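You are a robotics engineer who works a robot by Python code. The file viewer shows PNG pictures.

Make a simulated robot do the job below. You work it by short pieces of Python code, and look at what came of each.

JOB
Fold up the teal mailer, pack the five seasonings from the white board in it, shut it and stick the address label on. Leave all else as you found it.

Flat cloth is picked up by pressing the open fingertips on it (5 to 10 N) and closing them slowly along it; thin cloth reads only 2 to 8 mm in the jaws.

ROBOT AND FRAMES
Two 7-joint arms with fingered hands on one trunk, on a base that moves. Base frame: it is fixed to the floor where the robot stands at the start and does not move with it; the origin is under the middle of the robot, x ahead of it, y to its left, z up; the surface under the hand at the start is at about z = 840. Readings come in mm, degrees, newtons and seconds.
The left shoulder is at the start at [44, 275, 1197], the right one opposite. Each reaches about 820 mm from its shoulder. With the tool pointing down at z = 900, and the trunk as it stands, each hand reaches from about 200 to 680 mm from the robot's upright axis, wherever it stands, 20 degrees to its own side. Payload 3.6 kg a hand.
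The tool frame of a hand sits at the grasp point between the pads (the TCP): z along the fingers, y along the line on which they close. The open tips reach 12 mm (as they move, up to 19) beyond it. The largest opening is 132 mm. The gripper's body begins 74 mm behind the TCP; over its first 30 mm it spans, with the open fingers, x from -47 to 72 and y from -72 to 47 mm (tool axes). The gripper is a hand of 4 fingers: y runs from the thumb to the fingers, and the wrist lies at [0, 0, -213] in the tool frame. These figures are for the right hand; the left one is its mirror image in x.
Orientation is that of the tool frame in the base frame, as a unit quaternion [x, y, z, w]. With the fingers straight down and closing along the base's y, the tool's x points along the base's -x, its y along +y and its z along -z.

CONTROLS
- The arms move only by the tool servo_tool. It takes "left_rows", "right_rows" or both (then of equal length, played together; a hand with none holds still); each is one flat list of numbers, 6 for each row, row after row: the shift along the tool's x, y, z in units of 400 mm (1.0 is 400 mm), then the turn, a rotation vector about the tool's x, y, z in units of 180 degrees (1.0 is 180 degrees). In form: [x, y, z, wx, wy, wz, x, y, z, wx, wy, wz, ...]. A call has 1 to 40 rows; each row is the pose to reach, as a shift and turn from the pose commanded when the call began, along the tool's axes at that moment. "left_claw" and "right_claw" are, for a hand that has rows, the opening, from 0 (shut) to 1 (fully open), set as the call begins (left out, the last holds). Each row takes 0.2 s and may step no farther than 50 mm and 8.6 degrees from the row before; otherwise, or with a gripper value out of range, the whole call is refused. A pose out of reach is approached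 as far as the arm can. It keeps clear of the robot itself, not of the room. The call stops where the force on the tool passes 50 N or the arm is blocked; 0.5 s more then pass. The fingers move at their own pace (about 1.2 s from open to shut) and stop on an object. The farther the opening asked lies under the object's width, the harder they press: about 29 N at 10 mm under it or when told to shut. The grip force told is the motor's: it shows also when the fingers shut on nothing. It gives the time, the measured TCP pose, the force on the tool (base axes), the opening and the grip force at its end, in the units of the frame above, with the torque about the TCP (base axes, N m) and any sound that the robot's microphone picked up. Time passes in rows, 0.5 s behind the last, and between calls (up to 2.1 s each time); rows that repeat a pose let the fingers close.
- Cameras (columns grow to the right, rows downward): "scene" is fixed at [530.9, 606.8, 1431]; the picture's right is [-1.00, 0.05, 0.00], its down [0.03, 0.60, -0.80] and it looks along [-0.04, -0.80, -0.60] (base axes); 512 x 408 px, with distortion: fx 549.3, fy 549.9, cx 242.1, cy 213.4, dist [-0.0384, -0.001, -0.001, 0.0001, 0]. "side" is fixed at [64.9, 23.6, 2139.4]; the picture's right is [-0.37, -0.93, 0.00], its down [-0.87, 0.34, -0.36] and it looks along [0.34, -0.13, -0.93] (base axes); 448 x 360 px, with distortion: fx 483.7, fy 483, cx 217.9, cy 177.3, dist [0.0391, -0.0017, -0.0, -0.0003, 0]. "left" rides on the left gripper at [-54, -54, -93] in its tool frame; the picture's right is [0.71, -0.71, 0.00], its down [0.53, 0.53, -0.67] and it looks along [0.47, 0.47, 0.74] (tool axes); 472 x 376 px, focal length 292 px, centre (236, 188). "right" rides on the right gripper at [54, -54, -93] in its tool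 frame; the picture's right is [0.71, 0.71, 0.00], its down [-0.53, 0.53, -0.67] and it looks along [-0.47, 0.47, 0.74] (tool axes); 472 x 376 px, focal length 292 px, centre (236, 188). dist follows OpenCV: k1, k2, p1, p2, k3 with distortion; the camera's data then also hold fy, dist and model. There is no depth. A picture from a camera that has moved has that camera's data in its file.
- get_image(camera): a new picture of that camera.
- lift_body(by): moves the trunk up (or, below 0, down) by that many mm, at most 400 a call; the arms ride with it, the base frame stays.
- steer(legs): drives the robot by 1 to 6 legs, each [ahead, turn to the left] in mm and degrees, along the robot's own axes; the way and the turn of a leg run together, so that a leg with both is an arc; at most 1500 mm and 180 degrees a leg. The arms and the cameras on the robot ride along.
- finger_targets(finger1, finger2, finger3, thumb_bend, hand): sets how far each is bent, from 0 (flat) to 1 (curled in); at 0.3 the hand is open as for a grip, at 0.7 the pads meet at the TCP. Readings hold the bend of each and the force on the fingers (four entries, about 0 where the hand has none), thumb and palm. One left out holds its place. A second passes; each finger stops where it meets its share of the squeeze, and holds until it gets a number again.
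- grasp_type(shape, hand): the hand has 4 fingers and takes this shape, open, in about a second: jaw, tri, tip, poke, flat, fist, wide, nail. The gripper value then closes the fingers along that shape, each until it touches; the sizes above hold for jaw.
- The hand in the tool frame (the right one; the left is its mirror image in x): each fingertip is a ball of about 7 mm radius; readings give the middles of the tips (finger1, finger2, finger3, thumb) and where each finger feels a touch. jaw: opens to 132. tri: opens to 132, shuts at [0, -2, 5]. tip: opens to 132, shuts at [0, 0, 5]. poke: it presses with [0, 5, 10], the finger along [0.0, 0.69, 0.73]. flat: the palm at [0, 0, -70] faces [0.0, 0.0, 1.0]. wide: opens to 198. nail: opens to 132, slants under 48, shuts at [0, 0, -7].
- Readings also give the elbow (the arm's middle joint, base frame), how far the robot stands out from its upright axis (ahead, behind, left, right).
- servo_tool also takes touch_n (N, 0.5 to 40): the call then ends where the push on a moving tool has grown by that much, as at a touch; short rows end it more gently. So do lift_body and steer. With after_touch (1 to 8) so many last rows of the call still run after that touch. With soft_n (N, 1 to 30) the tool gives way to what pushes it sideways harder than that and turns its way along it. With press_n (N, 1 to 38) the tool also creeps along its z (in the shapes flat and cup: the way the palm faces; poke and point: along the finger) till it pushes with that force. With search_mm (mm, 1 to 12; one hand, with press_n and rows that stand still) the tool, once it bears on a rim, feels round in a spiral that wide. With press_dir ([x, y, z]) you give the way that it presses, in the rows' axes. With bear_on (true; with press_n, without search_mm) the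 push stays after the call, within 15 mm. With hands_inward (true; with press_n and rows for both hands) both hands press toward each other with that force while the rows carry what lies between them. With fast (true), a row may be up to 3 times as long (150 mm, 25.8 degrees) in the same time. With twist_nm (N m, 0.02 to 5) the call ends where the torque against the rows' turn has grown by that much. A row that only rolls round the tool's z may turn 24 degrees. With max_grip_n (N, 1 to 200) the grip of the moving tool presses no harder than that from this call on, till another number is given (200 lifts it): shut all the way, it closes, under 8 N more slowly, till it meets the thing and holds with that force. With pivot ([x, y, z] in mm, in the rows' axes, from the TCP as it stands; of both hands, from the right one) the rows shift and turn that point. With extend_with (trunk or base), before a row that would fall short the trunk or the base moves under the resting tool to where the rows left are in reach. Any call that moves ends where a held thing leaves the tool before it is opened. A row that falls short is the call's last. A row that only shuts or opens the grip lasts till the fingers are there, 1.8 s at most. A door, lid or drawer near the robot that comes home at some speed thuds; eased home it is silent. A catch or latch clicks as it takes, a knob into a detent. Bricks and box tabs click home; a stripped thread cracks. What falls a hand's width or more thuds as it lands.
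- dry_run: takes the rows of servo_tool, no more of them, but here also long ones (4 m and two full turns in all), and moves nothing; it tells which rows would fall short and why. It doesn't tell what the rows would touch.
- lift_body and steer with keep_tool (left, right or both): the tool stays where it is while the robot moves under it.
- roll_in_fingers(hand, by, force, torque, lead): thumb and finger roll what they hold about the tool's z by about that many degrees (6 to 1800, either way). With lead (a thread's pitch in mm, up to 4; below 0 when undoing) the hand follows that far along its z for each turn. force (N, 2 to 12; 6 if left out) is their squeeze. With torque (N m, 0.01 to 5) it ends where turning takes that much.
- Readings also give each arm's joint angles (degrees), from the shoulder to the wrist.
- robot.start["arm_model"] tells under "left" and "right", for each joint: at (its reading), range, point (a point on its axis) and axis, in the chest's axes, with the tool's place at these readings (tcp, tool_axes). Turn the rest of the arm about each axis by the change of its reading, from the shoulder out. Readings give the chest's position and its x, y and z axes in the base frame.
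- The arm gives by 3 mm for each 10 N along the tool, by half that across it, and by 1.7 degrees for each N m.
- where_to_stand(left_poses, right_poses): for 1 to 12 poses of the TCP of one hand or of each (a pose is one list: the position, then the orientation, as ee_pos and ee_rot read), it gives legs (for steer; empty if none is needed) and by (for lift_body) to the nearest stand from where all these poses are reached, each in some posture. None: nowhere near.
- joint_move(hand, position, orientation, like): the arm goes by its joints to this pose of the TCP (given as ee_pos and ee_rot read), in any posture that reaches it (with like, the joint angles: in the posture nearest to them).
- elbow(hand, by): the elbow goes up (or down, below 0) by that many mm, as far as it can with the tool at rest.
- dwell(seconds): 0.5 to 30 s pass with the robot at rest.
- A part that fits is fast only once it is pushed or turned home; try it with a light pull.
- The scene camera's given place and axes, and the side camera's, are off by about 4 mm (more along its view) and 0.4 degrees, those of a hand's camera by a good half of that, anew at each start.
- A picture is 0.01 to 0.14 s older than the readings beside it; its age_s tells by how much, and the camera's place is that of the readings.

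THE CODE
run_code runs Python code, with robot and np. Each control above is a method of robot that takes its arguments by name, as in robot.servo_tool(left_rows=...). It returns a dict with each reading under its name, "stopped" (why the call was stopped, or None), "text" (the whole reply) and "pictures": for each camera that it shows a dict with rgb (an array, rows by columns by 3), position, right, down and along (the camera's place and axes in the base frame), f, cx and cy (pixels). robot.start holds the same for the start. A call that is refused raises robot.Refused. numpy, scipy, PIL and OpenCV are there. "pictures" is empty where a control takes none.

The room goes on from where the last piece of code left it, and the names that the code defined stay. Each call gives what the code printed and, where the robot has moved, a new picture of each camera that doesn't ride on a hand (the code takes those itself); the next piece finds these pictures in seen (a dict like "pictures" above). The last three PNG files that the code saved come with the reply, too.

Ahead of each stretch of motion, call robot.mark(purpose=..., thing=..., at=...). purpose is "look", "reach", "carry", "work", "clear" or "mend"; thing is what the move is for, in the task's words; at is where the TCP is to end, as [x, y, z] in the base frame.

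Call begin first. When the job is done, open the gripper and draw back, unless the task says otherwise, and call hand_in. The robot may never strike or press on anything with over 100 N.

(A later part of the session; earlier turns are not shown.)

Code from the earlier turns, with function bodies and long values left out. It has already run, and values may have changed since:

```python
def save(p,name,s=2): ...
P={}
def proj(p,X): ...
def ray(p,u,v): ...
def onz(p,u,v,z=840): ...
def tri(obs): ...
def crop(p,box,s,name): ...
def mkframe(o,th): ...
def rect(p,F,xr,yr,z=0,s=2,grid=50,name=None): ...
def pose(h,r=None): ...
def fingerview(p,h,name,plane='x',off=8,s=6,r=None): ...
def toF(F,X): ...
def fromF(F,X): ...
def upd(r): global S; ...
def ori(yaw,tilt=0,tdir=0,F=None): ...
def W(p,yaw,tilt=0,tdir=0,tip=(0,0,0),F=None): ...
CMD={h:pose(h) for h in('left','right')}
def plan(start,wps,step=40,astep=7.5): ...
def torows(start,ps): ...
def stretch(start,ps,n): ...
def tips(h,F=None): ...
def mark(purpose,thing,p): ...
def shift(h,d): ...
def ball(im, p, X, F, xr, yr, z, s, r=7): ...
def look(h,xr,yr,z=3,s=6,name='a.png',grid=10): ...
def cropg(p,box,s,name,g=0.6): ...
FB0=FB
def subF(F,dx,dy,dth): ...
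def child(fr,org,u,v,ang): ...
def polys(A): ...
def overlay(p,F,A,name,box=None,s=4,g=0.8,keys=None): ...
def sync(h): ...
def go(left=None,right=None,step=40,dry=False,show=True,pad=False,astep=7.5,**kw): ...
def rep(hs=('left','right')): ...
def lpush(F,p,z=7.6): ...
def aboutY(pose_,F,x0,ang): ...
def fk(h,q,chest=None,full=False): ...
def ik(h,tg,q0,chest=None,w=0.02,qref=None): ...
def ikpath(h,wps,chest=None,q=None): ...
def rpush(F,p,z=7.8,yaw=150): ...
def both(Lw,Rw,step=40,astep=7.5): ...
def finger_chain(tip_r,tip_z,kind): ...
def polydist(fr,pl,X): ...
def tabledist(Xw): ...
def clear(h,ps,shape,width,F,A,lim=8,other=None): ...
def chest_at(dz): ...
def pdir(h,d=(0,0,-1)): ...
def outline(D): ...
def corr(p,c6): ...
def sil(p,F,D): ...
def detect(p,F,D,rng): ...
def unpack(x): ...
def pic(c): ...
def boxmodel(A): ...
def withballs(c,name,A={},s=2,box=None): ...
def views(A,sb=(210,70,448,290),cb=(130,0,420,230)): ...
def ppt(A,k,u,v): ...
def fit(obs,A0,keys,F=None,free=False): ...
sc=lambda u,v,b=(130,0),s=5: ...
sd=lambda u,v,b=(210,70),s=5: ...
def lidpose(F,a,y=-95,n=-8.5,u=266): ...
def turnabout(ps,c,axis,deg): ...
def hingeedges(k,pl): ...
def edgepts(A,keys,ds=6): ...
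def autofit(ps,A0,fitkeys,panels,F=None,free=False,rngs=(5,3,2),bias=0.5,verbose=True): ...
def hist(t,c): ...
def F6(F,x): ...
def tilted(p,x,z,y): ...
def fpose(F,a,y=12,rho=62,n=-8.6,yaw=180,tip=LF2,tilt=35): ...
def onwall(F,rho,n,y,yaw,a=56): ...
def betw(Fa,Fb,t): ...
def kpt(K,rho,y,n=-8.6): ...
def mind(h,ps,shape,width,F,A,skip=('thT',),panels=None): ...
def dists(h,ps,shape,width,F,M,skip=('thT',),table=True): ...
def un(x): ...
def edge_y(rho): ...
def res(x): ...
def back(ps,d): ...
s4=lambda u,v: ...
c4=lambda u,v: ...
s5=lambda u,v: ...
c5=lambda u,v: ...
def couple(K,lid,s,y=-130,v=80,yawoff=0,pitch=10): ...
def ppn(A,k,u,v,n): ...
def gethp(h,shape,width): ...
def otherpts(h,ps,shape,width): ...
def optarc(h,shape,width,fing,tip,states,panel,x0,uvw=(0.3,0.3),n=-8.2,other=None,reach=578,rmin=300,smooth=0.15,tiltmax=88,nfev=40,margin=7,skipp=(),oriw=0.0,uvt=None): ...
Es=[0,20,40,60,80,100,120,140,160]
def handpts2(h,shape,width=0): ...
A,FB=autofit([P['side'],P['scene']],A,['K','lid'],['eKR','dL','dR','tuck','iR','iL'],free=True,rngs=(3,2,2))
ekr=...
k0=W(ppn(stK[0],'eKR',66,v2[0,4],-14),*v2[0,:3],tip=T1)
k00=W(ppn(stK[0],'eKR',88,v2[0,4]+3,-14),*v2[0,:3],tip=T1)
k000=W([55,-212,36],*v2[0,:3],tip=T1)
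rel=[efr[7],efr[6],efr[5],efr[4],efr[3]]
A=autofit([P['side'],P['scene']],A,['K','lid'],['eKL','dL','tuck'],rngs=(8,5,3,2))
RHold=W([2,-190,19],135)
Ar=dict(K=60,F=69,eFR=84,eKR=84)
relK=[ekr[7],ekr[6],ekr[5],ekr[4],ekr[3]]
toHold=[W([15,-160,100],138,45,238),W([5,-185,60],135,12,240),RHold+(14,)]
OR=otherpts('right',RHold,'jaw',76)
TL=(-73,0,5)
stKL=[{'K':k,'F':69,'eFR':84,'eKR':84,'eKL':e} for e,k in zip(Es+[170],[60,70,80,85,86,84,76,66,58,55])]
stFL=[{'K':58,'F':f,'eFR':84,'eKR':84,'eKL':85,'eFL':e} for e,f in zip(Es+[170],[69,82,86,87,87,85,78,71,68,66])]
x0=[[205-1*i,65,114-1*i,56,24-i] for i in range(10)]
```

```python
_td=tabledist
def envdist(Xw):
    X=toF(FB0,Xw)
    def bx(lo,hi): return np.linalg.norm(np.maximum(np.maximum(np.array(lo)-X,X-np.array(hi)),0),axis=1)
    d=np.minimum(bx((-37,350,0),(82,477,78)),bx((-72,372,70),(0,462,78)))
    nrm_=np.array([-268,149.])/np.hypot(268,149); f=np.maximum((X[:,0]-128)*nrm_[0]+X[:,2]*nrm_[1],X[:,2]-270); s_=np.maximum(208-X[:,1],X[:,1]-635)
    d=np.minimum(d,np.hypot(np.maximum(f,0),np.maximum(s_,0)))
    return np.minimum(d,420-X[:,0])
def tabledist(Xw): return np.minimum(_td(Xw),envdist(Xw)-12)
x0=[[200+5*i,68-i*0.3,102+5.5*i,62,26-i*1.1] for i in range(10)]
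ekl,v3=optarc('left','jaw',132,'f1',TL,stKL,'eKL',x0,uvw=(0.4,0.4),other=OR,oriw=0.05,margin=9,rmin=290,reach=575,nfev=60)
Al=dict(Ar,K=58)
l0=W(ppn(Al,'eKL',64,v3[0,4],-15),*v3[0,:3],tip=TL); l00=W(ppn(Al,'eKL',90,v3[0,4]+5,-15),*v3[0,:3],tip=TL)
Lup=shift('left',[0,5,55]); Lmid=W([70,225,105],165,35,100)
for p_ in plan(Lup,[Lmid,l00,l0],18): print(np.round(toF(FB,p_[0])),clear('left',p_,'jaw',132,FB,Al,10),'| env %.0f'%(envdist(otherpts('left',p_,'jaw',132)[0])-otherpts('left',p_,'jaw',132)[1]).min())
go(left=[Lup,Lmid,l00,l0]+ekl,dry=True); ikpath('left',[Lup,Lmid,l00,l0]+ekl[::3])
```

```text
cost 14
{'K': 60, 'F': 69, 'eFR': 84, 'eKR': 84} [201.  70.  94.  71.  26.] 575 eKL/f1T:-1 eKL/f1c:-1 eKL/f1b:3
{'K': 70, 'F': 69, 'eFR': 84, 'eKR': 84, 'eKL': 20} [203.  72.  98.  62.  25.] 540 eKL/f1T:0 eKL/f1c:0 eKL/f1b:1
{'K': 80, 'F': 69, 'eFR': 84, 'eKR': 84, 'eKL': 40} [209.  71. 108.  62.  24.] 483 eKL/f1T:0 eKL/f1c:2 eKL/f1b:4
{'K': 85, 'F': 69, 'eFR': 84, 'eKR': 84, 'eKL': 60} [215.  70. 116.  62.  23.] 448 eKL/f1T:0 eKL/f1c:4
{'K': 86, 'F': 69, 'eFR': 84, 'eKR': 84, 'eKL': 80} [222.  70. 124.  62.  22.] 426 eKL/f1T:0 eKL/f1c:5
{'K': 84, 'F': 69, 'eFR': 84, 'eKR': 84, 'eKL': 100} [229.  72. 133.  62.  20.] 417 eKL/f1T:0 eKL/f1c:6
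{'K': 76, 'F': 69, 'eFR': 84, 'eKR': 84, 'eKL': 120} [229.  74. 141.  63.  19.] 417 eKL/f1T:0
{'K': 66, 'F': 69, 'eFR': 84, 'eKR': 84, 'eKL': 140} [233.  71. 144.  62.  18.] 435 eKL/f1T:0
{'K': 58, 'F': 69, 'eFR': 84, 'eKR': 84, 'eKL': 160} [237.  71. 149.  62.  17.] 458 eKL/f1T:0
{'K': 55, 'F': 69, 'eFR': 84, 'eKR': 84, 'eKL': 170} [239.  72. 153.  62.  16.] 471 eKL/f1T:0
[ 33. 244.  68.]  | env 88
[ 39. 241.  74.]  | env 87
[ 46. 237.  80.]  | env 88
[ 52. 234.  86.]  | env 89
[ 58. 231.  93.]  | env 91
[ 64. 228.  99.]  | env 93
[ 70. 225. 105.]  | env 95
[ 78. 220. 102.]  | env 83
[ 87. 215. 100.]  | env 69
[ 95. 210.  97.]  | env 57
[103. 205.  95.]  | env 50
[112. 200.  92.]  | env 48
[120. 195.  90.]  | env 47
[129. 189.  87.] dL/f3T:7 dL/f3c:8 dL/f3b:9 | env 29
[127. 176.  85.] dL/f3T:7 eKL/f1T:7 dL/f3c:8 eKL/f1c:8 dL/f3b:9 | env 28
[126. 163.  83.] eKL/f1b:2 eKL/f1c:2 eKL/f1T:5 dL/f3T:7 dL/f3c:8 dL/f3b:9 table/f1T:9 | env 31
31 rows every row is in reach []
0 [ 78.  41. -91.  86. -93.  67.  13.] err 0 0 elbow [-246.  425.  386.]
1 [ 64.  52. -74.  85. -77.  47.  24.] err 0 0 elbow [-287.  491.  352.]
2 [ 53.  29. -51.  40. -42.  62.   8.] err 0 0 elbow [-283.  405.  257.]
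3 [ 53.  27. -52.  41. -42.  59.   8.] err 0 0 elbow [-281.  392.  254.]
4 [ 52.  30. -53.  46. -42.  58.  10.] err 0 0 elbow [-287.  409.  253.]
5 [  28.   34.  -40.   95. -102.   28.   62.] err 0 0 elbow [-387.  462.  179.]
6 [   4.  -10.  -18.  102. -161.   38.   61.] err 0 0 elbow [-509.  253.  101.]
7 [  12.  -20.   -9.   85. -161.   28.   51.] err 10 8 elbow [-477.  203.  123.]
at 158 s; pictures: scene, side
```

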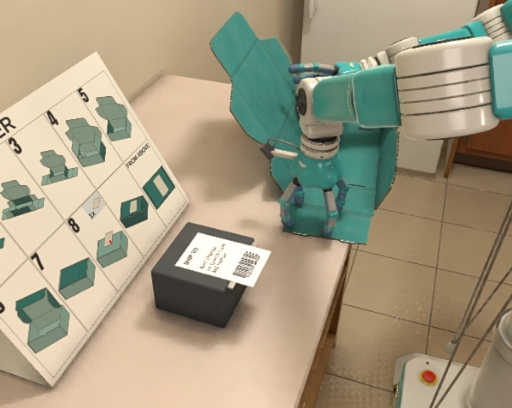

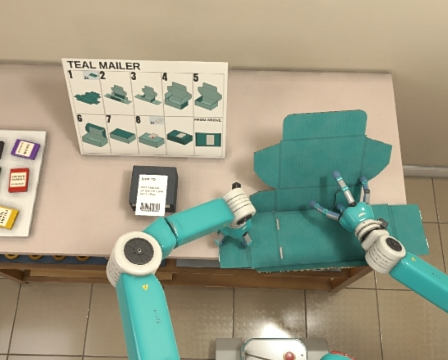

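```python
x0=[[200+2.5*i,68-i*0.9,98+3.2*i,62,26-i*1.1] for i in range(10)]
ekl,v3=optarc('left','jaw',132,'f1',TL,stKL,'eKL',x0,uvw=(0.4,0.4),other=OR,oriw=0.2,margin=9,rmin=290,reach=575,nfev=60)
l0=W(ppn(Al,'eKL',64,v3[0,4],-15),*v3[0,:3],tip=TL); l00=W(ppn(Al,'eKL',90,v3[0,4]+5,-15),*v3[0,:3],tip=TL)
go(left=[Lup,Lmid,l00,l0]+ekl,dry=True); ikpath('left',[Lup,Lmid,l00,l0]+ekl)
```

```text
cost 1498
{'K': 60, 'F': 69, 'eFR': 84, 'eKR': 84} [201.  70.  94.  71.  26.] 575 eKL/f1T:-1 eKL/f1c:-1 eKL/f1b:3
{'K': 70, 'F': 69, 'eFR': 84, 'eKR': 84, 'eKL': 20} [202.  70.  97.  63.  25.] 539 eKL/f1T:0 eKL/f1c:0 eKL/f1b:1
{'K': 80, 'F': 69, 'eFR': 84, 'eKR': 84, 'eKL': 40} [204.  67. 103.  62.  24.] 493 eKL/f1T:0 eKL/f1c:2 eKL/f1b:5
{'K': 85, 'F': 69, 'eFR': 84, 'eKR': 84, 'eKL': 60} [208.  66. 107.  62.  23.] 469 eKL/f1T:0 eKL/f1c:4
{'K': 86, 'F': 69, 'eFR': 84, 'eKR': 84, 'eKL': 80} [212.  65. 110.  62.  22.] 457 eKL/f1T:0 eKL/f1c:5
{'K': 84, 'F': 69, 'eFR': 84, 'eKR': 84, 'eKL': 100} [221.  67. 115.  62.  18.] 453 eKL/f1T:0
{'K': 76, 'F': 69, 'eFR': 84, 'eKR': 84, 'eKL': 120} [227.  59. 131.  54.  19.] 440 dL/thb:-7 dL/thc:-6 eKL/f1T:0 dL/thT:3 eKL/f1c:6
{'K': 66, 'F': 69, 'eFR': 84, 'eKR': 84, 'eKL': 140} [228.  53. 133.  58.  18.] 462 lid/thc:-6 dL/thc:-3 lid/thT:-2 lid/thb:-2 dL/thb:-1 eKL/f1T:0 dL/thT:1
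{'K': 58, 'F': 69, 'eFR': 84, 'eKR': 84, 'eKL': 160} [228.  50. 135.  61.  17.] 491 lid/thb:-7 lid/thc:-5 eKL/f1T:0 lid/thT:4
{'K': 55, 'F': 69, 'eFR': 84, 'eKR': 84, 'eKL': 170} [228.  50. 138.  62.  16.] 499 lid/thb:-7 lid/thc:-5 eKL/f1T:0 lid/thT:4
29 rows every row is in reach []
0 [ 78.  41. -91.  86. -93.  67.  13.] err 0 0 elbow [-246.  425.  386.]
1 [ 64.  52. -74.  85. -77.  47.  24.] err 0 0 elbow [-287.  491.  352.]
2 [ 53.  29. -51.  40. -42.  62.   8.] err 0 0 elbow [-283.  405.  257.]
3 [ 53.  27. -52.  41. -42.  59.   8.] err 0 0 elbow [-281.  392.  254.]
4 [ 52.  30. -53.  46. -42.  58.  10.] err 0 0 elbow [-287.  409.  253.]
5 [ 48.  36. -55.  64. -44.  46.  17.] err 0 0 elbow [-307.  446.  249.]
6 [ 46.  43. -61.  81. -51.  29.  26.] err 0 0 elbow [-320.  477.  258.]
7 [ 50.  46. -70.  89. -55.  16.  36.] err 0 0 elbow [-313.  483.  277.]
8 [ 58.  46. -83.  93. -53.   4.  42.] err 0 0 elbow [-293.  475.  304.]
9 [ 62.  44. -90.  94. -44.  -8.  43.] err 0 0 elbow [-279.  459.  316.]
10 [  79.   35. -106.   97.   -6.  -31.   22.] err 0 0 elbow [-238.  396.  376.]
11 [  83.   30. -105.   91.   12.  -30.    9.] err 0 0 elbow [-229.  362.  385.]
12 [  83.   25. -103.   82.   26.  -28.   -4.] err 0 0 elbow [-227.  336.  379.]
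13 [ 79.  23. -98.  79.  27. -32. -11.] err 0 0 elbow [-231.  331.  357.]
at 158 s; pictures: scene, side
```

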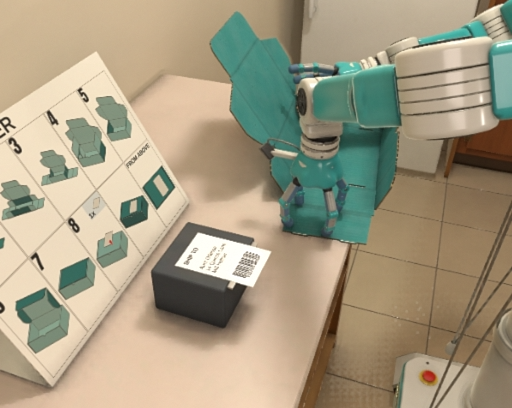

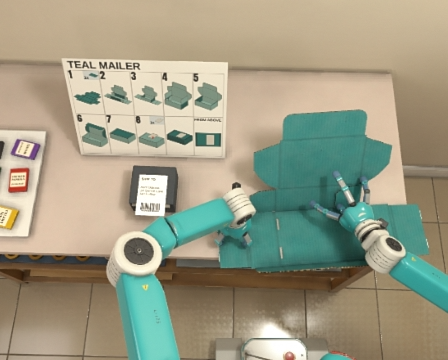

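```python
x0=[[200+4.5*i,67-i*0.4,100+6.3*i,62,26-i*1.1] for i in range(10)]
ekl,v3=optarc('left','jaw',132,'f1',TL,stKL,'eKL',x0,uvw=(0.4,0.4),other=OR,oriw=0.12,margin=9,rmin=290,reach=575,nfev=60)
ikpath('left',[Lup,Lmid,l00,l0]+ekl)
mark('clear','teal mailer: let the back right ear return',relK[-1][0])
Lw=[CMD['left']]*3+[shift('left',[0,0,12]),shift('left',[0,3,40])]
go(**both(Lw,relK,step=28))
pic('side');pic('scene')
A.update(eKR=84)
A,FB=autofit([P['side'],P['scene']],A,['K','lid'],['eKL','dL','dR','tuck','iL','iR'],free=True,rngs=(5,3,2))
overlay(P['side'],FB,A,'a.png',(210,110,448,300),5)
```

```text
cost 17
{'K': 60, 'F': 69, 'eFR': 84, 'eKR': 84} [201.  70.  94.  71.  26.] 575 eKL/f1T:-1 eKL/f1c:-1 eKL/f1b:3
{'K': 70, 'F': 69, 'eFR': 84, 'eKR': 84, 'eKL': 20} [204.  71.  99.  63.  25.] 535 eKL/f1T:0 eKL/f1c:0 eKL/f1b:1
{'K': 80, 'F': 69, 'eFR': 84, 'eKR': 84, 'eKL': 40} [209.  68. 110.  62.  24.] 476 eKL/f1T:0 eKL/f1c:2 eKL/f1b:4
{'K': 85, 'F': 69, 'eFR': 84, 'eKR': 84, 'eKL': 60} [215.  67. 117.  62.  23.] 443 eKL/f1T:0 eKL/f1c:3
{'K': 86, 'F': 69, 'eFR': 84, 'eKR': 84, 'eKL': 80} [220.  67. 125.  62.  22.] 424 eKL/f1T:0 eKL/f1c:4
{'K': 84, 'F': 69, 'eFR': 84, 'eKR': 84, 'eKL': 100} [229.  69. 133.  62.  20.] 417 eKL/f1T:0 eKL/f1c:6
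{'K': 76, 'F': 69, 'eFR': 84, 'eKR': 84, 'eKL': 120} [228.  71. 142.  63.  19.] 417 eKL/f1T:0
{'K': 66, 'F': 69, 'eFR': 84, 'eKR': 84, 'eKL': 140} [231.  67. 146.  62.  18.] 437 eKL/f1T:0
{'K': 58, 'F': 69, 'eFR': 84, 'eKR': 84, 'eKL': 160} [235.  66. 151.  62.  17.] 463 eKL/f1T:0
{'K': 55, 'F': 69, 'eFR': 84, 'eKR': 84, 'eKL': 170} [238.  67. 156.  62.  16.] 477 eKL/f1T:0
0 [ 78.  41. -91.  86. -93.  67.  13.] err 0 0 elbow [-246.  425.  386.]
1 [ 64.  52. -74.  85. -77.  47.  24.] err 0 0 elbow [-287.  491.  352.]
2 [ 53.  29. -51.  40. -42.  62.   8.] err 0 0 elbow [-283.  405.  257.]
3 [ 53.  27. -52.  41. -42.  59.   8.] err 0 0 elbow [-281.  392.  254.]
4 [ 52.  30. -53.  46. -42.  58.  10.] err 0 0 elbow [-287.  409.  253.]
5 [ 46.  37. -54.  66. -44.  44.  16.] err 0 0 elbow [-313.  450.  244.]
6 [ 46.  46. -65.  87. -50.  18.  28.] err 0 0 elbow [-325.  489.  265.]
7 [  33.   38.  -48.   96. -110.   24.   74.] err 0 0 elbow [-367.  474.  203.]
8 [  22.   25.  -35.  101. -134.   35.   83.] err 0 0 elbow [-411.  426.  145.]
9 [  13.   10.  -26.  102. -150.   41.   81.] err 0 0 elbow [-456.  352.  108.]
10 [   3.  -20.  -11.  101. -161.   44.   46.] err 2 1 elbow [-519.  205.  114.]
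11 [   9.  -20.   -9.   95. -161.   43.   48.] err 8 7 elbow [-491.  204.  119.]
12 [  13.  -20.   -8.   87. -161.   36.   49.] err 12 11 elbow [-471.  203.  124.]
13 [  14.  -20.   -8.   83. -161.   30.   48.] err 16 13 elbow [-467.  202.  126.]
t 160.8 stopped None
left tcpB [ 25.9 245.4  39.2] F_B [-0.  -0.5 -0.9] w 76.5 ff [0.0, 0.0, 0.0, 0.0, 0.0, 0.1] err [-1.3  0.6 -7.1] roterr [-0.1 -0.3 -0.4]
   tips [[61.4, 272.9, 34.6], [-1.9, 281.2, 34.0], [-9.4, 217.3, 34.4], [54.2, 210.5, 35.2]] q [76.4, 39.9, -92.9, 84.9, -94.0, 65.3, 13.2]
right tcpB [  48.5 -143.    98.3] F_B [0.6 0.4 0.1] w 130.8 ff [0.0, 0.0, 0.1, 0.0, 0.0, 0.1] err [ 3.9 -0.3  1.4] roterr [ 0.2 -0.8  0.3]
   tips [[34.1, -154.9, 29.4], [-7.8, -97.0, 102.7], [69.6, -123.5, 165.4], [109.7, -181.4, 91.1]] q [53.2, 62.5, -85.1, 87.5, 23.0, 23.5, -39.5]
{'K': 54.0, 'lid': 1.4} [-0.4 -0.6  0. ] [132, 126] rms 0.49
at 161 s; pictures: scene, side, a.png
```

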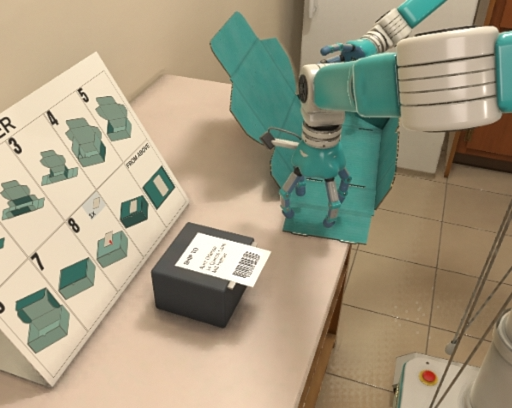

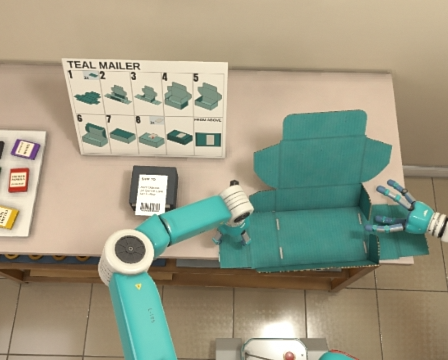

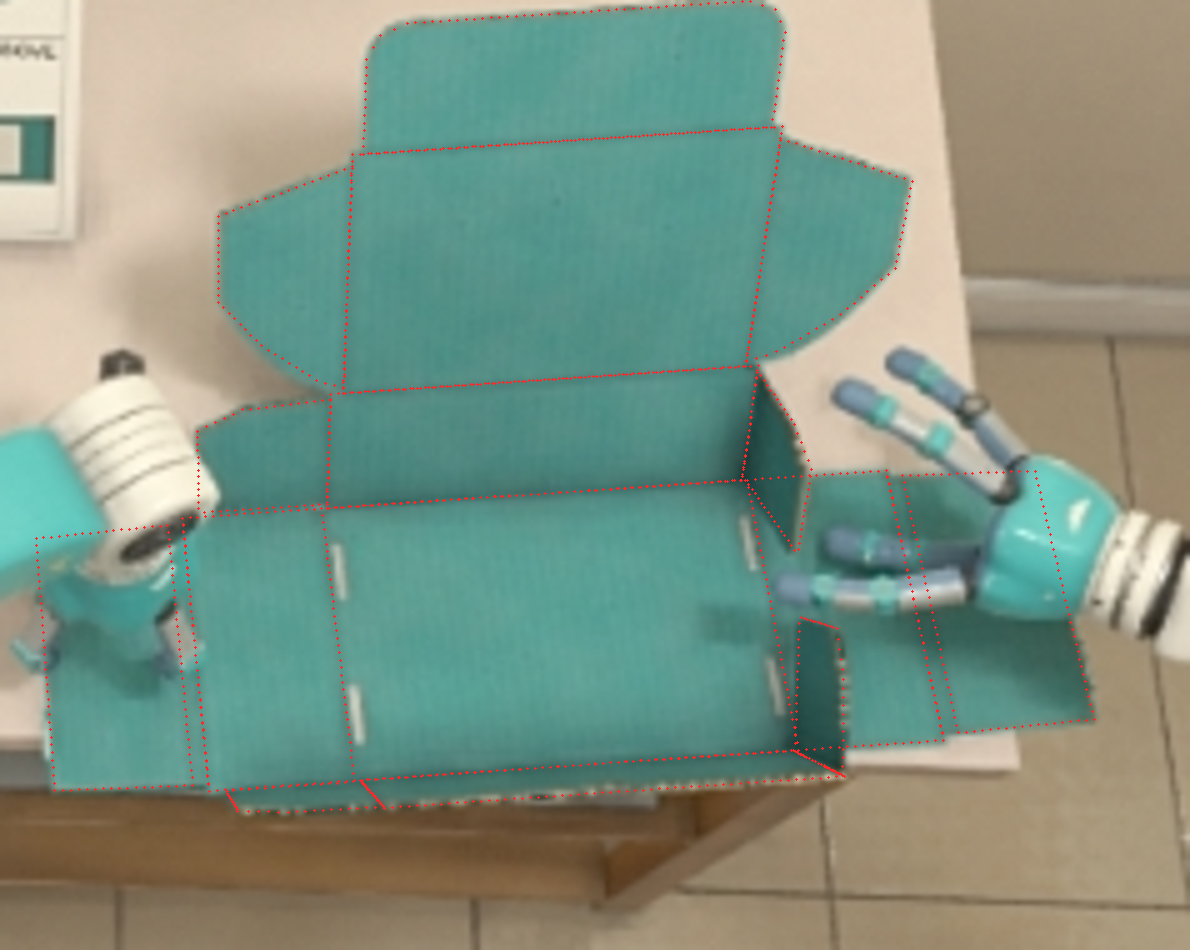

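```python
sync('left');sync('right')
stKL=[{'K':k,'F':69,'eFR':84,'eKR':84,'eKL':e} for e,k in zip(Es+[170],[54,66,76,82,84,82,74,64,57,54])]
x0=[[200+4.5*i,67-i*0.4,100+6.3*i,62,[33,29,26,23,22,20,19,18,17,16][i]] for i in range(10)]
RHold=W([2,-190,19],135); OR=otherpts('right',RHold,'jaw',76)
ekl,v3=optarc('left','jaw',132,'f1',TL,stKL,'eKL',x0,uvw=(0.4,0.4),other=OR,oriw=0.12,margin=9,rmin=290,reach=575,nfev=60)
l0=W(ppn(A,'eKL',64,v3[0,4],-14),*v3[0,:3],tip=TL); l00=W(ppn(A,'eKL',90,v3[0,4]+5,-14),*v3[0,:3],tip=TL)
Lw=[W([40,250,75],138,10,100),W([75,228,105],168,38,100),l00,l0]
Rw=[W([25,-165,102],138,45,238),W([8,-186,65],135,14,240),W([2,-190,32],135),RHold]
bw=both(Lw,Rw,step=25)
for a_,b_ in zip(bw['left'],bw['right']): print(clear('left',a_,'jaw',132,FB,A,7),'|',clear('right',b_,'jaw',76,FB,A,7))
go(dry=True,**bw); go(left=Lw+ekl,dry=True)
```

```text
cost 18
{'K': 54, 'F': 69, 'eFR': 84, 'eKR': 84} [203.  71.  96.  71.  33.] 575 eKL/f1T:-2 eKL/f1c:-1 eKL/f1b:4
{'K': 66, 'F': 69, 'eFR': 84, 'eKR': 84, 'eKL': 20} [207.  71.  98.  63.  29.] 542 eKL/f1T:0 eKL/f1c:0 eKL/f1b:1
{'K': 76, 'F': 69, 'eFR': 84, 'eKR': 84, 'eKL': 40} [211.  68. 109.  62.  26.] 480 eKL/f1T:0 eKL/f1c:2 eKL/f1b:3
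{'K': 82, 'F': 69, 'eFR': 84, 'eKR': 84, 'eKL': 60} [215.  66. 117.  62.  23.] 444 eKL/f1T:0 eKL/f1c:3
{'K': 84, 'F': 69, 'eFR': 84, 'eKR': 84, 'eKL': 80} [221.  67. 124.  62.  22.] 425 eKL/f1T:0 eKL/f1c:4
{'K': 82, 'F': 69, 'eFR': 84, 'eKR': 84, 'eKL': 100} [229.  68. 132.  62.  19.] 419 eKL/f1T:0 eKL/f1c:6
{'K': 74, 'F': 69, 'eFR': 84, 'eKR': 84, 'eKL': 120} [228.  70. 141.  63.  19.] 417 eKL/f1T:0
{'K': 64, 'F': 69, 'eFR': 84, 'eKR': 84, 'eKL': 140} [231.  66. 145.  62.  18.] 438 eKL/f1T:0
{'K': 57, 'F': 69, 'eFR': 84, 'eKR': 84, 'eKL': 160} [235.  65. 151.  62.  17.] 463 eKL/f1T:0
{'K': 54, 'F': 69, 'eFR': 84, 'eKR': 84, 'eKL': 170} [238.  66. 156.  62.  16.] 478 eKL/f1T:0
 | 
 | 
 | 
 | 
 | 
 | 
 | 
 | 
 | 
 | 
 | 
 | 
 | 
 | 
 | 
 | 
 | 
eKL/f1T:6 | 
eKL/f1b:0 eKL/f1c:1 eKL/f1T:4 | iR/f1T:4 iR/thT:4 sR/f2T:4 sR/f3T:4
19 rows every row is in reach []
30 rows every row is in reach []
at 161 s; pictures: scene, side
```

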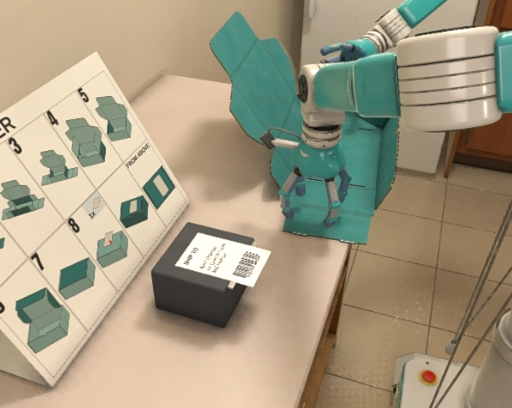

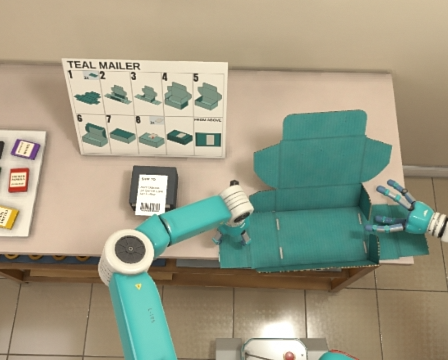

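```python
mark('reach','teal mailer: hold the right flap, finger to the back left ear',l00[0])
go(left=Lw[:3],right=Rw[:3]+[RHold+(14,)],step=30,left_claw=1.0,right_claw=76/132)
go(right=[CMD['right']]*2,press_n=22,press_dir=pdir('right'),bear_on=True)
pic('left'); withballs('left','c.png',A)
```

```text
t 164.9 stopped None
left tcpB [133.7 191.2  92.5] F_B [-0.9 -0.3  0. ] w 131.5 ff [0.0, 0.0, 0.0, 0.0, 0.1, 0.0] err [-0.2  0.1  1.1] roterr [ 0.4  0.3 -0.1]
   tips [[109.4, 207.3, 25.7], [66.7, 171.9, 110.9], [158.4, 165.6, 156.4], [202.3, 199.8, 69.4]] q [52.5, 31.7, -53.4, 44.7, -39.3, 58.8, 9.9]
right tcpB [  -0.6 -191.4   17.4] F_B [-0.5  0.5  0. ] w 75.8 ff [0.0, 0.0, 0.0, 0.0, 0.0, 0.0] err [-2.6 -1.4 -1.6] roterr [ 0.1  0.3 -0. ]
   tips [[-31.9, -223.2, 11.5], [-31.8, -159.6, 13.6], [31.2, -160.2, 12.3], [31.2, -223.5, 11.9]] q [100.9, 32.9, -145.8, 83.6, -43.3, 28.8, 73.6]
t 165.8 stopped None
right tcpB [   0.8 -189.7   16.2] F_B [-0.7 -2.6 18.6] w 75.8 ff [6.9, 4.5, 6.7, 0.0, 1.1, 0.1] err [-0.1 -0.4  5.6] roterr [0. 0. 0.]
   tips [[-31.8, -221.5, 11.4], [-30.2, -157.8, 12.2], [32.7, -158.5, 11.2], [32.6, -221.8, 10.9]] q [100.2, 32.8, -145.6, 82.8, -43.3, 28.8, 73.3]
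  >> right_touch: [[45.9, -0.2, 11.5], [0.4, 46.4, 12.2], [-45.1, 0.0, 12.1], [0.9, -48.3, 12.2]]
at 166 s; pictures: scene, side, c.png
```

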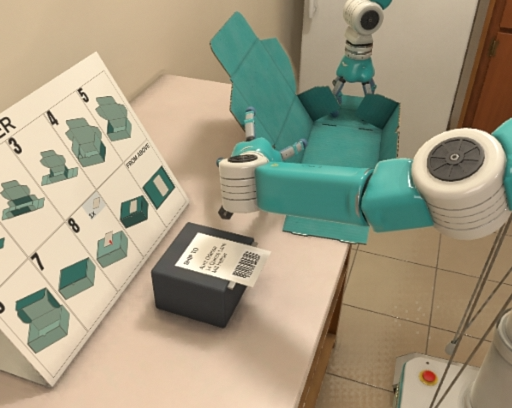

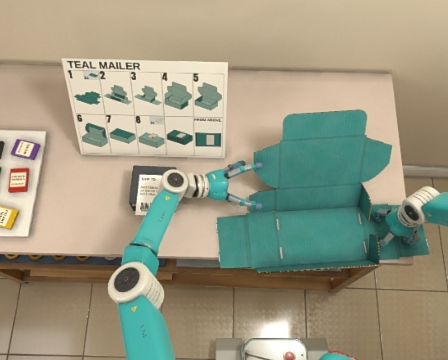

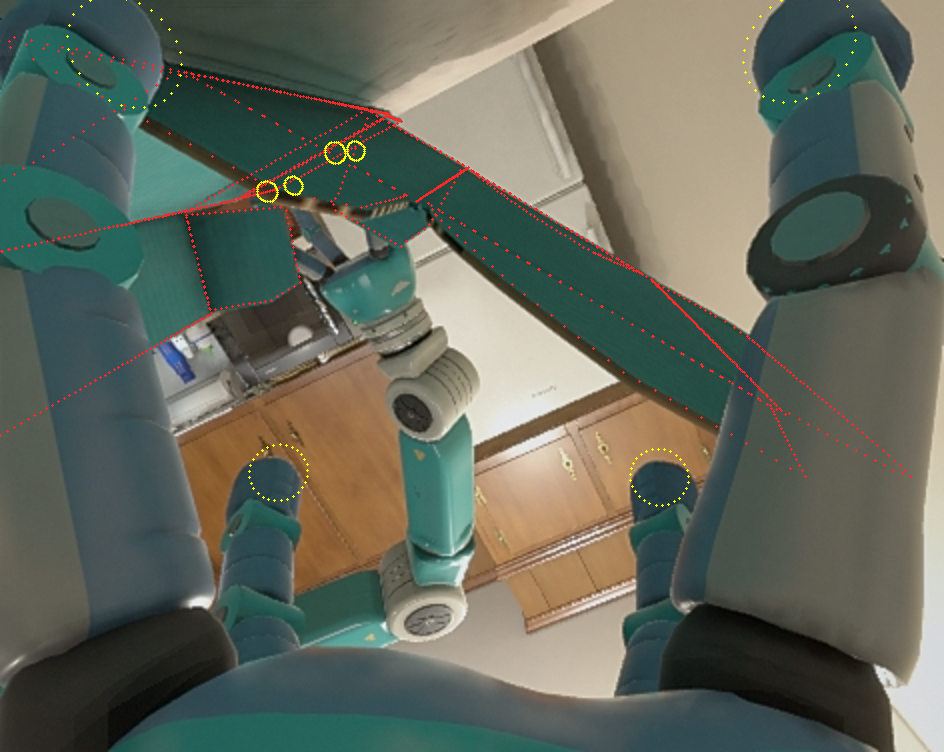

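```python
lend=W(ppn({'K':53,'eKL':175},'eKL',62,16,-8),238,66,157,tip=TL)
go(left=[l0]+ekl[1:]+[lend],dry=True)
mark('work','teal mailer: fold the back left ear in',lend[0])
go(left=[l0+(14,)]+ekl[1:]+[lend],step=20)
A.update(eKL=170,K=52)
pic('side');pic('scene');pic('left')
A=autofit([P['side'],P['scene']],A,['K','lid'],['dR','dL','tuck'],rngs=(8,5,3,2))
overlay(P['side'],FB,A,'a.png',(210,110,448,300),5); withballs('left','c.png',A)
```

```text
15 rows every row is in reach []
t 171.1 stopped None
left tcpB [93.1 36.6 89.7] F_B [ 0.2 -0.  -0.8] w 131.2 ff [0.1, 0.1, 0.1, 0.1, 0.1, 0.0] err [-0.7  0.9 -0.4] roterr [0.1 0.2 0.1]
   tips [[74.5, 56.4, 22.1], [65.8, -28.9, 76.8], [119.7, 12.8, 153.5], [129.4, 98.0, 97.4]] q [80.6, 15.6, -108.6, 84.0, 1.6, -59.9, 20.3]
{'K': 40.4, 'lid': 3.5} [] [84, 84] rms 0.28
at 171 s; pictures: scene, side, a.png, c.png
```

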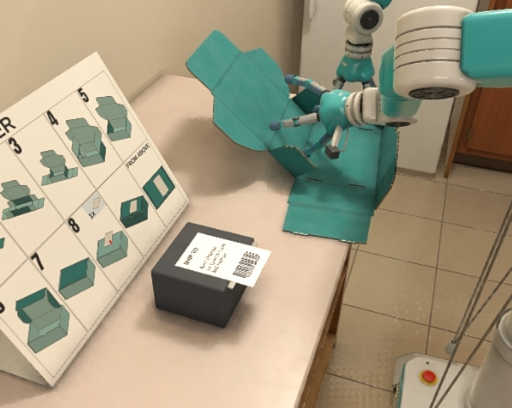

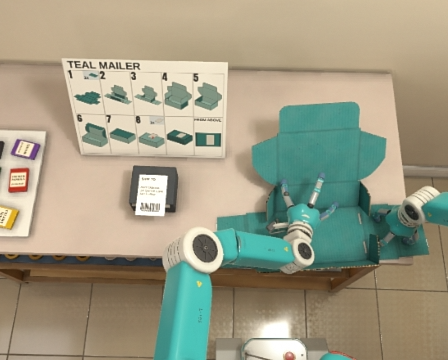

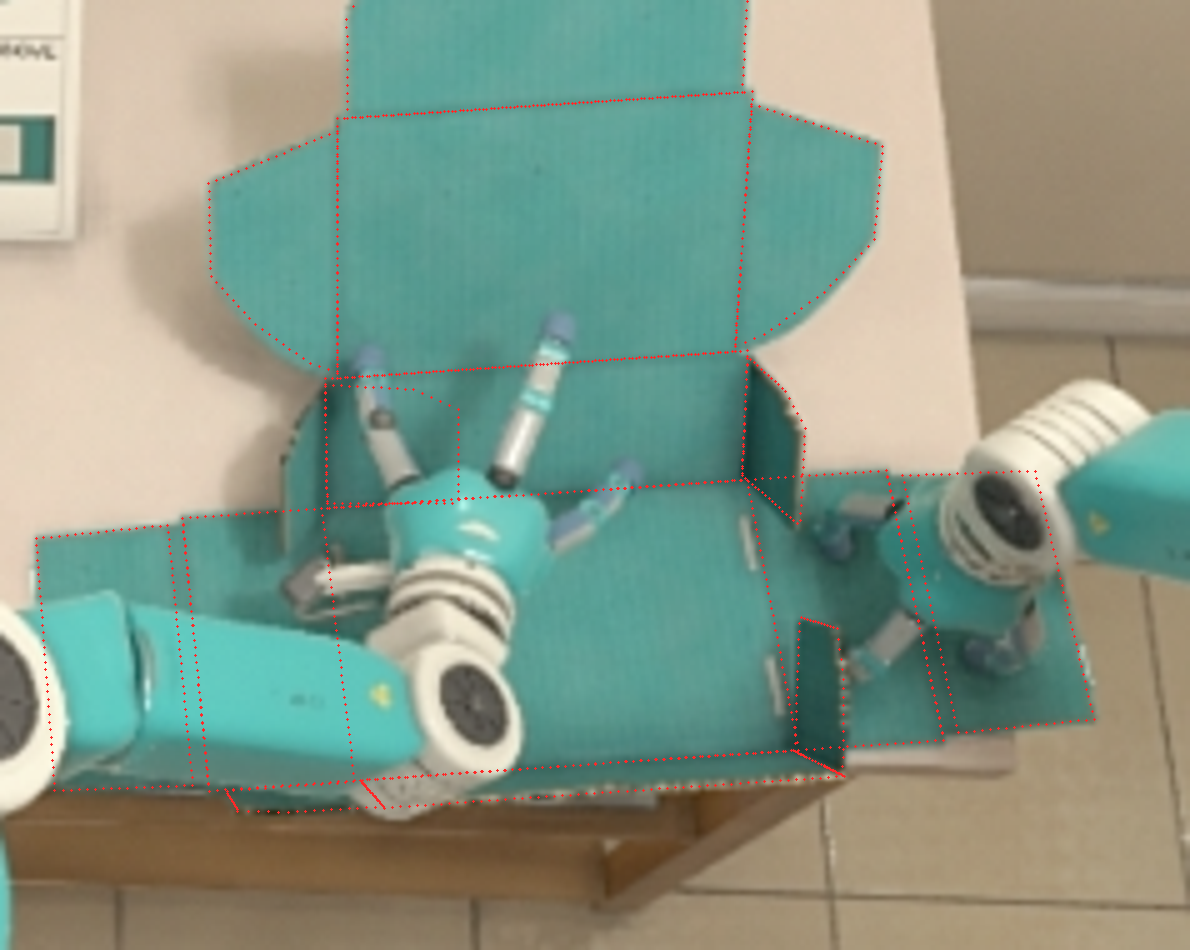

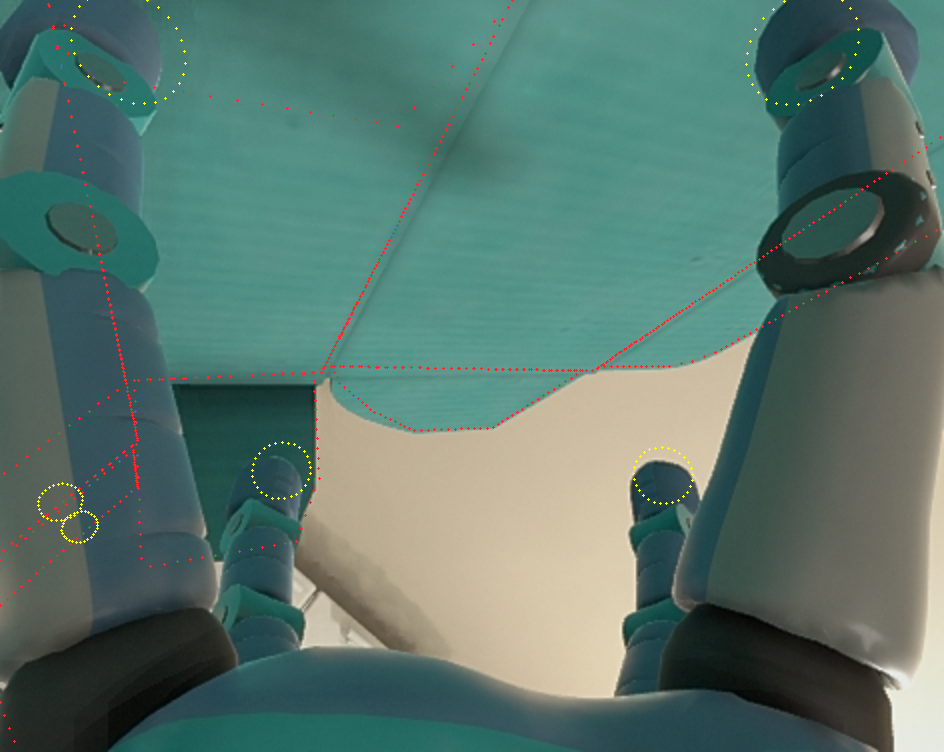

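```python
A['eKL']=72
A=autofit([P['side'],P['scene']],A,['eKL'],['eKL'],rngs=(6,3,2))
pic('scene'); overlay(P['scene'],FB,A,'b.png',(230,60,430,250),6)
E2=[55,75,95,115,135,155,173]
st2=[dict(A,K=41,eKL=e) for e in E2]
x0=[[222+2*i,62,128+3*i,56,19] for i in range(7)]
ek2,v5=optarc('left','jaw',132,'f1',TL,st2,'eKL',x0,uvw=(0.5,0.6),other=OR,oriw=0.1,margin=10,rmin=290,reach=575,nfev=60)
go_=[W([25,75,40],234,64,150,tip=TL),W([5,135,50],226,62,136,tip=TL),W([25,172,52],222,62,128,tip=TL),ek2[0]]
for p_ in plan(CMD['left'],go_,14): print(np.round(toF(FB,p_[0])),clear('left',p_,'jaw',132,FB,A,12))
go(left=go_+ek2[1:],dry=True)
```

```text
{'eKL': 64.5} [] [16, 0] rms 0.53
cost 2
{'K': 41, 'lid': 4, 'F': 69, 'tuck': -2, 'dR': 9, 'eFR': 84, 'eKR': 84, 'eKL': 55} [225.  68. 123.  56.  19.] 457 eKL/f1T:0 eKL/f1c:0 eKL/f1b:1
{'K': 41, 'lid': 4, 'F': 69, 'tuck': -2, 'dR': 9, 'eFR': 84, 'eKR': 84, 'eKL': 75} [226.  65. 128.  56.  19.] 439 eKL/f1T:0 eKL/f1c:3 eKL/f1b:5
{'K': 41, 'lid': 4, 'F': 69, 'tuck': -2, 'dR': 9, 'eFR': 84, 'eKR': 84, 'eKL': 95} [227.  63. 132.  56.  19.] 434 eKL/f1T:0 eKL/f1c:5
{'K': 41, 'lid': 4, 'F': 69, 'tuck': -2, 'dR': 9, 'eFR': 84, 'eKR': 84, 'eKL': 115} [229.  63. 136.  56.  19.] 439 eKL/f1T:0
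{'K': 41, 'lid': 4, 'F': 69, 'tuck': -2, 'dR': 9, 'eFR': 84, 'eKR': 84, 'eKL': 135} [230.  63. 139.  56.  19.] 451 eKL/f1T:0
{'K': 41, 'lid': 4, 'F': 69, 'tuck': -2, 'dR': 9, 'eFR': 84, 'eKR': 84, 'eKL': 155} [232.  63. 142.  56.  19.] 468 eKL/f1T:0
{'K': 41, 'lid': 4, 'F': 69, 'tuck': -2, 'dR': 9, 'eFR': 84, 'eKR': 84, 'eKL': 173} [233.  63. 144.  56.  19.] 484 eKL/f1T:0
[82. 40. 94.] 
[69. 45. 99.] 
[ 57.  50. 103.] 
[ 45.  55. 107.] 
[ 41.  67. 109.] 
[ 38.  79. 111.] 
[ 34.  90. 113.] 
[ 30. 102. 115.] 
[ 26. 114. 117.] 
[ 32. 124. 117.] 
[ 37. 133. 118.] 
[ 42. 142. 118.] 
[ 47. 152. 119.] 
[ 61. 149. 117.] eKL/f1T:11
[ 75. 147. 115.] eKL/f1T:9 eKL/f1c:11
[ 88. 145. 113.] eKL/f1T:9 eKL/f1c:11
14 rows every row is in reach []
at 171 s; pictures: scene, side, b.png
```

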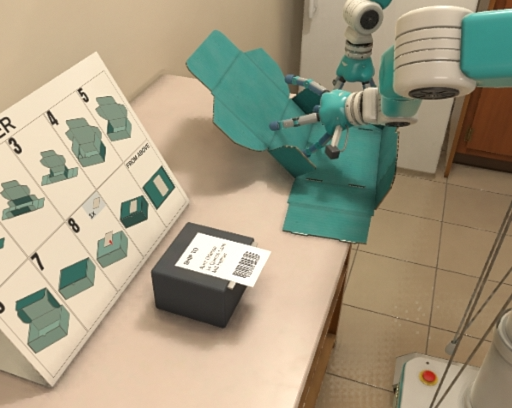

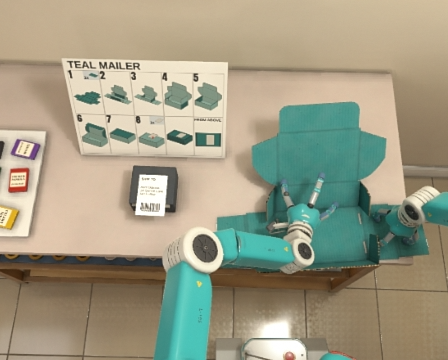

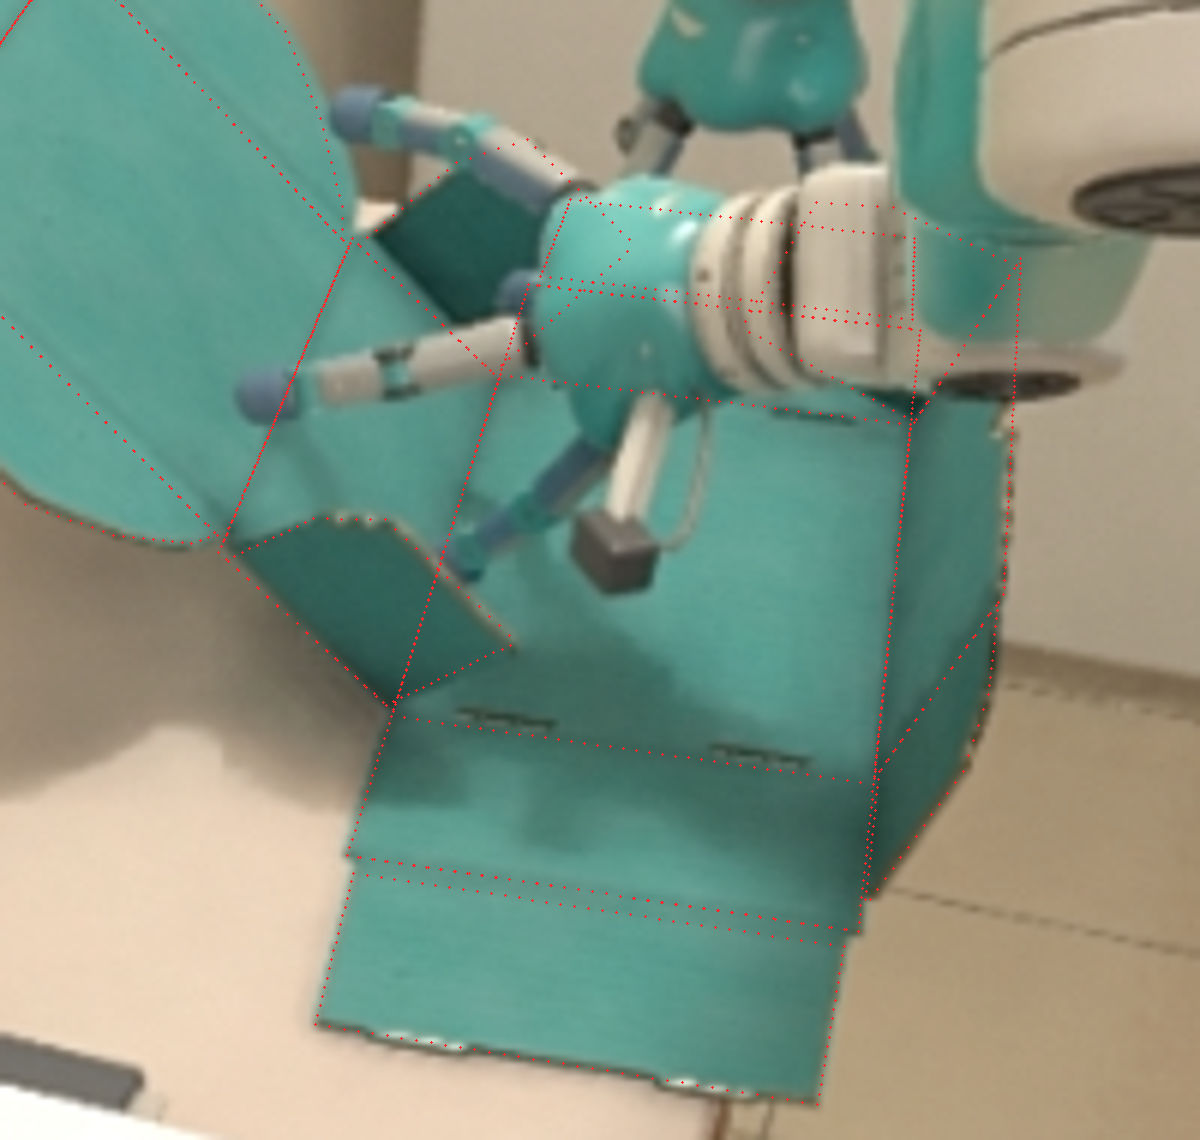

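```python
ek2=[W(ppn(s_,'eKL',56,22,-8.2),*v[:3],tip=TL) for s_,v in zip(st2,v5)]
mark('mend','teal mailer: fold the back left ear in again',ek2[-1][0])
go(left=go_[:3]+[ek2[0]+(25,)]+[w_+(20,) for w_ in ek2[1:]],step=35)
A.update(eKL=170)
pic('side');pic('scene');pic('left')
A=autofit([P['side'],P['scene']],A,['K','lid'],['dR','dL','tuck'],rngs=(8,5,3,2))
overlay(P['side'],FB,A,'a.png',(210,110,448,300),5); withballs('left','c.png',A)
```

```text
t 175.2 stopped None
left tcpB [103.4  44.5  93.9] F_B [-1.   0.7  1.1] w 131.1 ff [1.5, 0.0, 0.0, 0.1, 0.0, 0.0] err [-1.6  0.6 -0.6] roterr [ 0.3  0.1 -0.2]
   tips [[82.1, 62.5, 27.0], [64.5, -16.0, 88.7], [132.2, 20.4, 156.7], [150.0, 99.0, 93.4]] q [85.2, 21.6, -113.5, 85.2, -3.6, -42.8, 30.2]
  >> left_touch: [[-79.0, -4.3, 9.8], -, -, -]
{'K': 38.7, 'lid': 3.4} [] [84, 83] rms 0.28
at 175 s; pictures: scene, side, a.png, c.png
```

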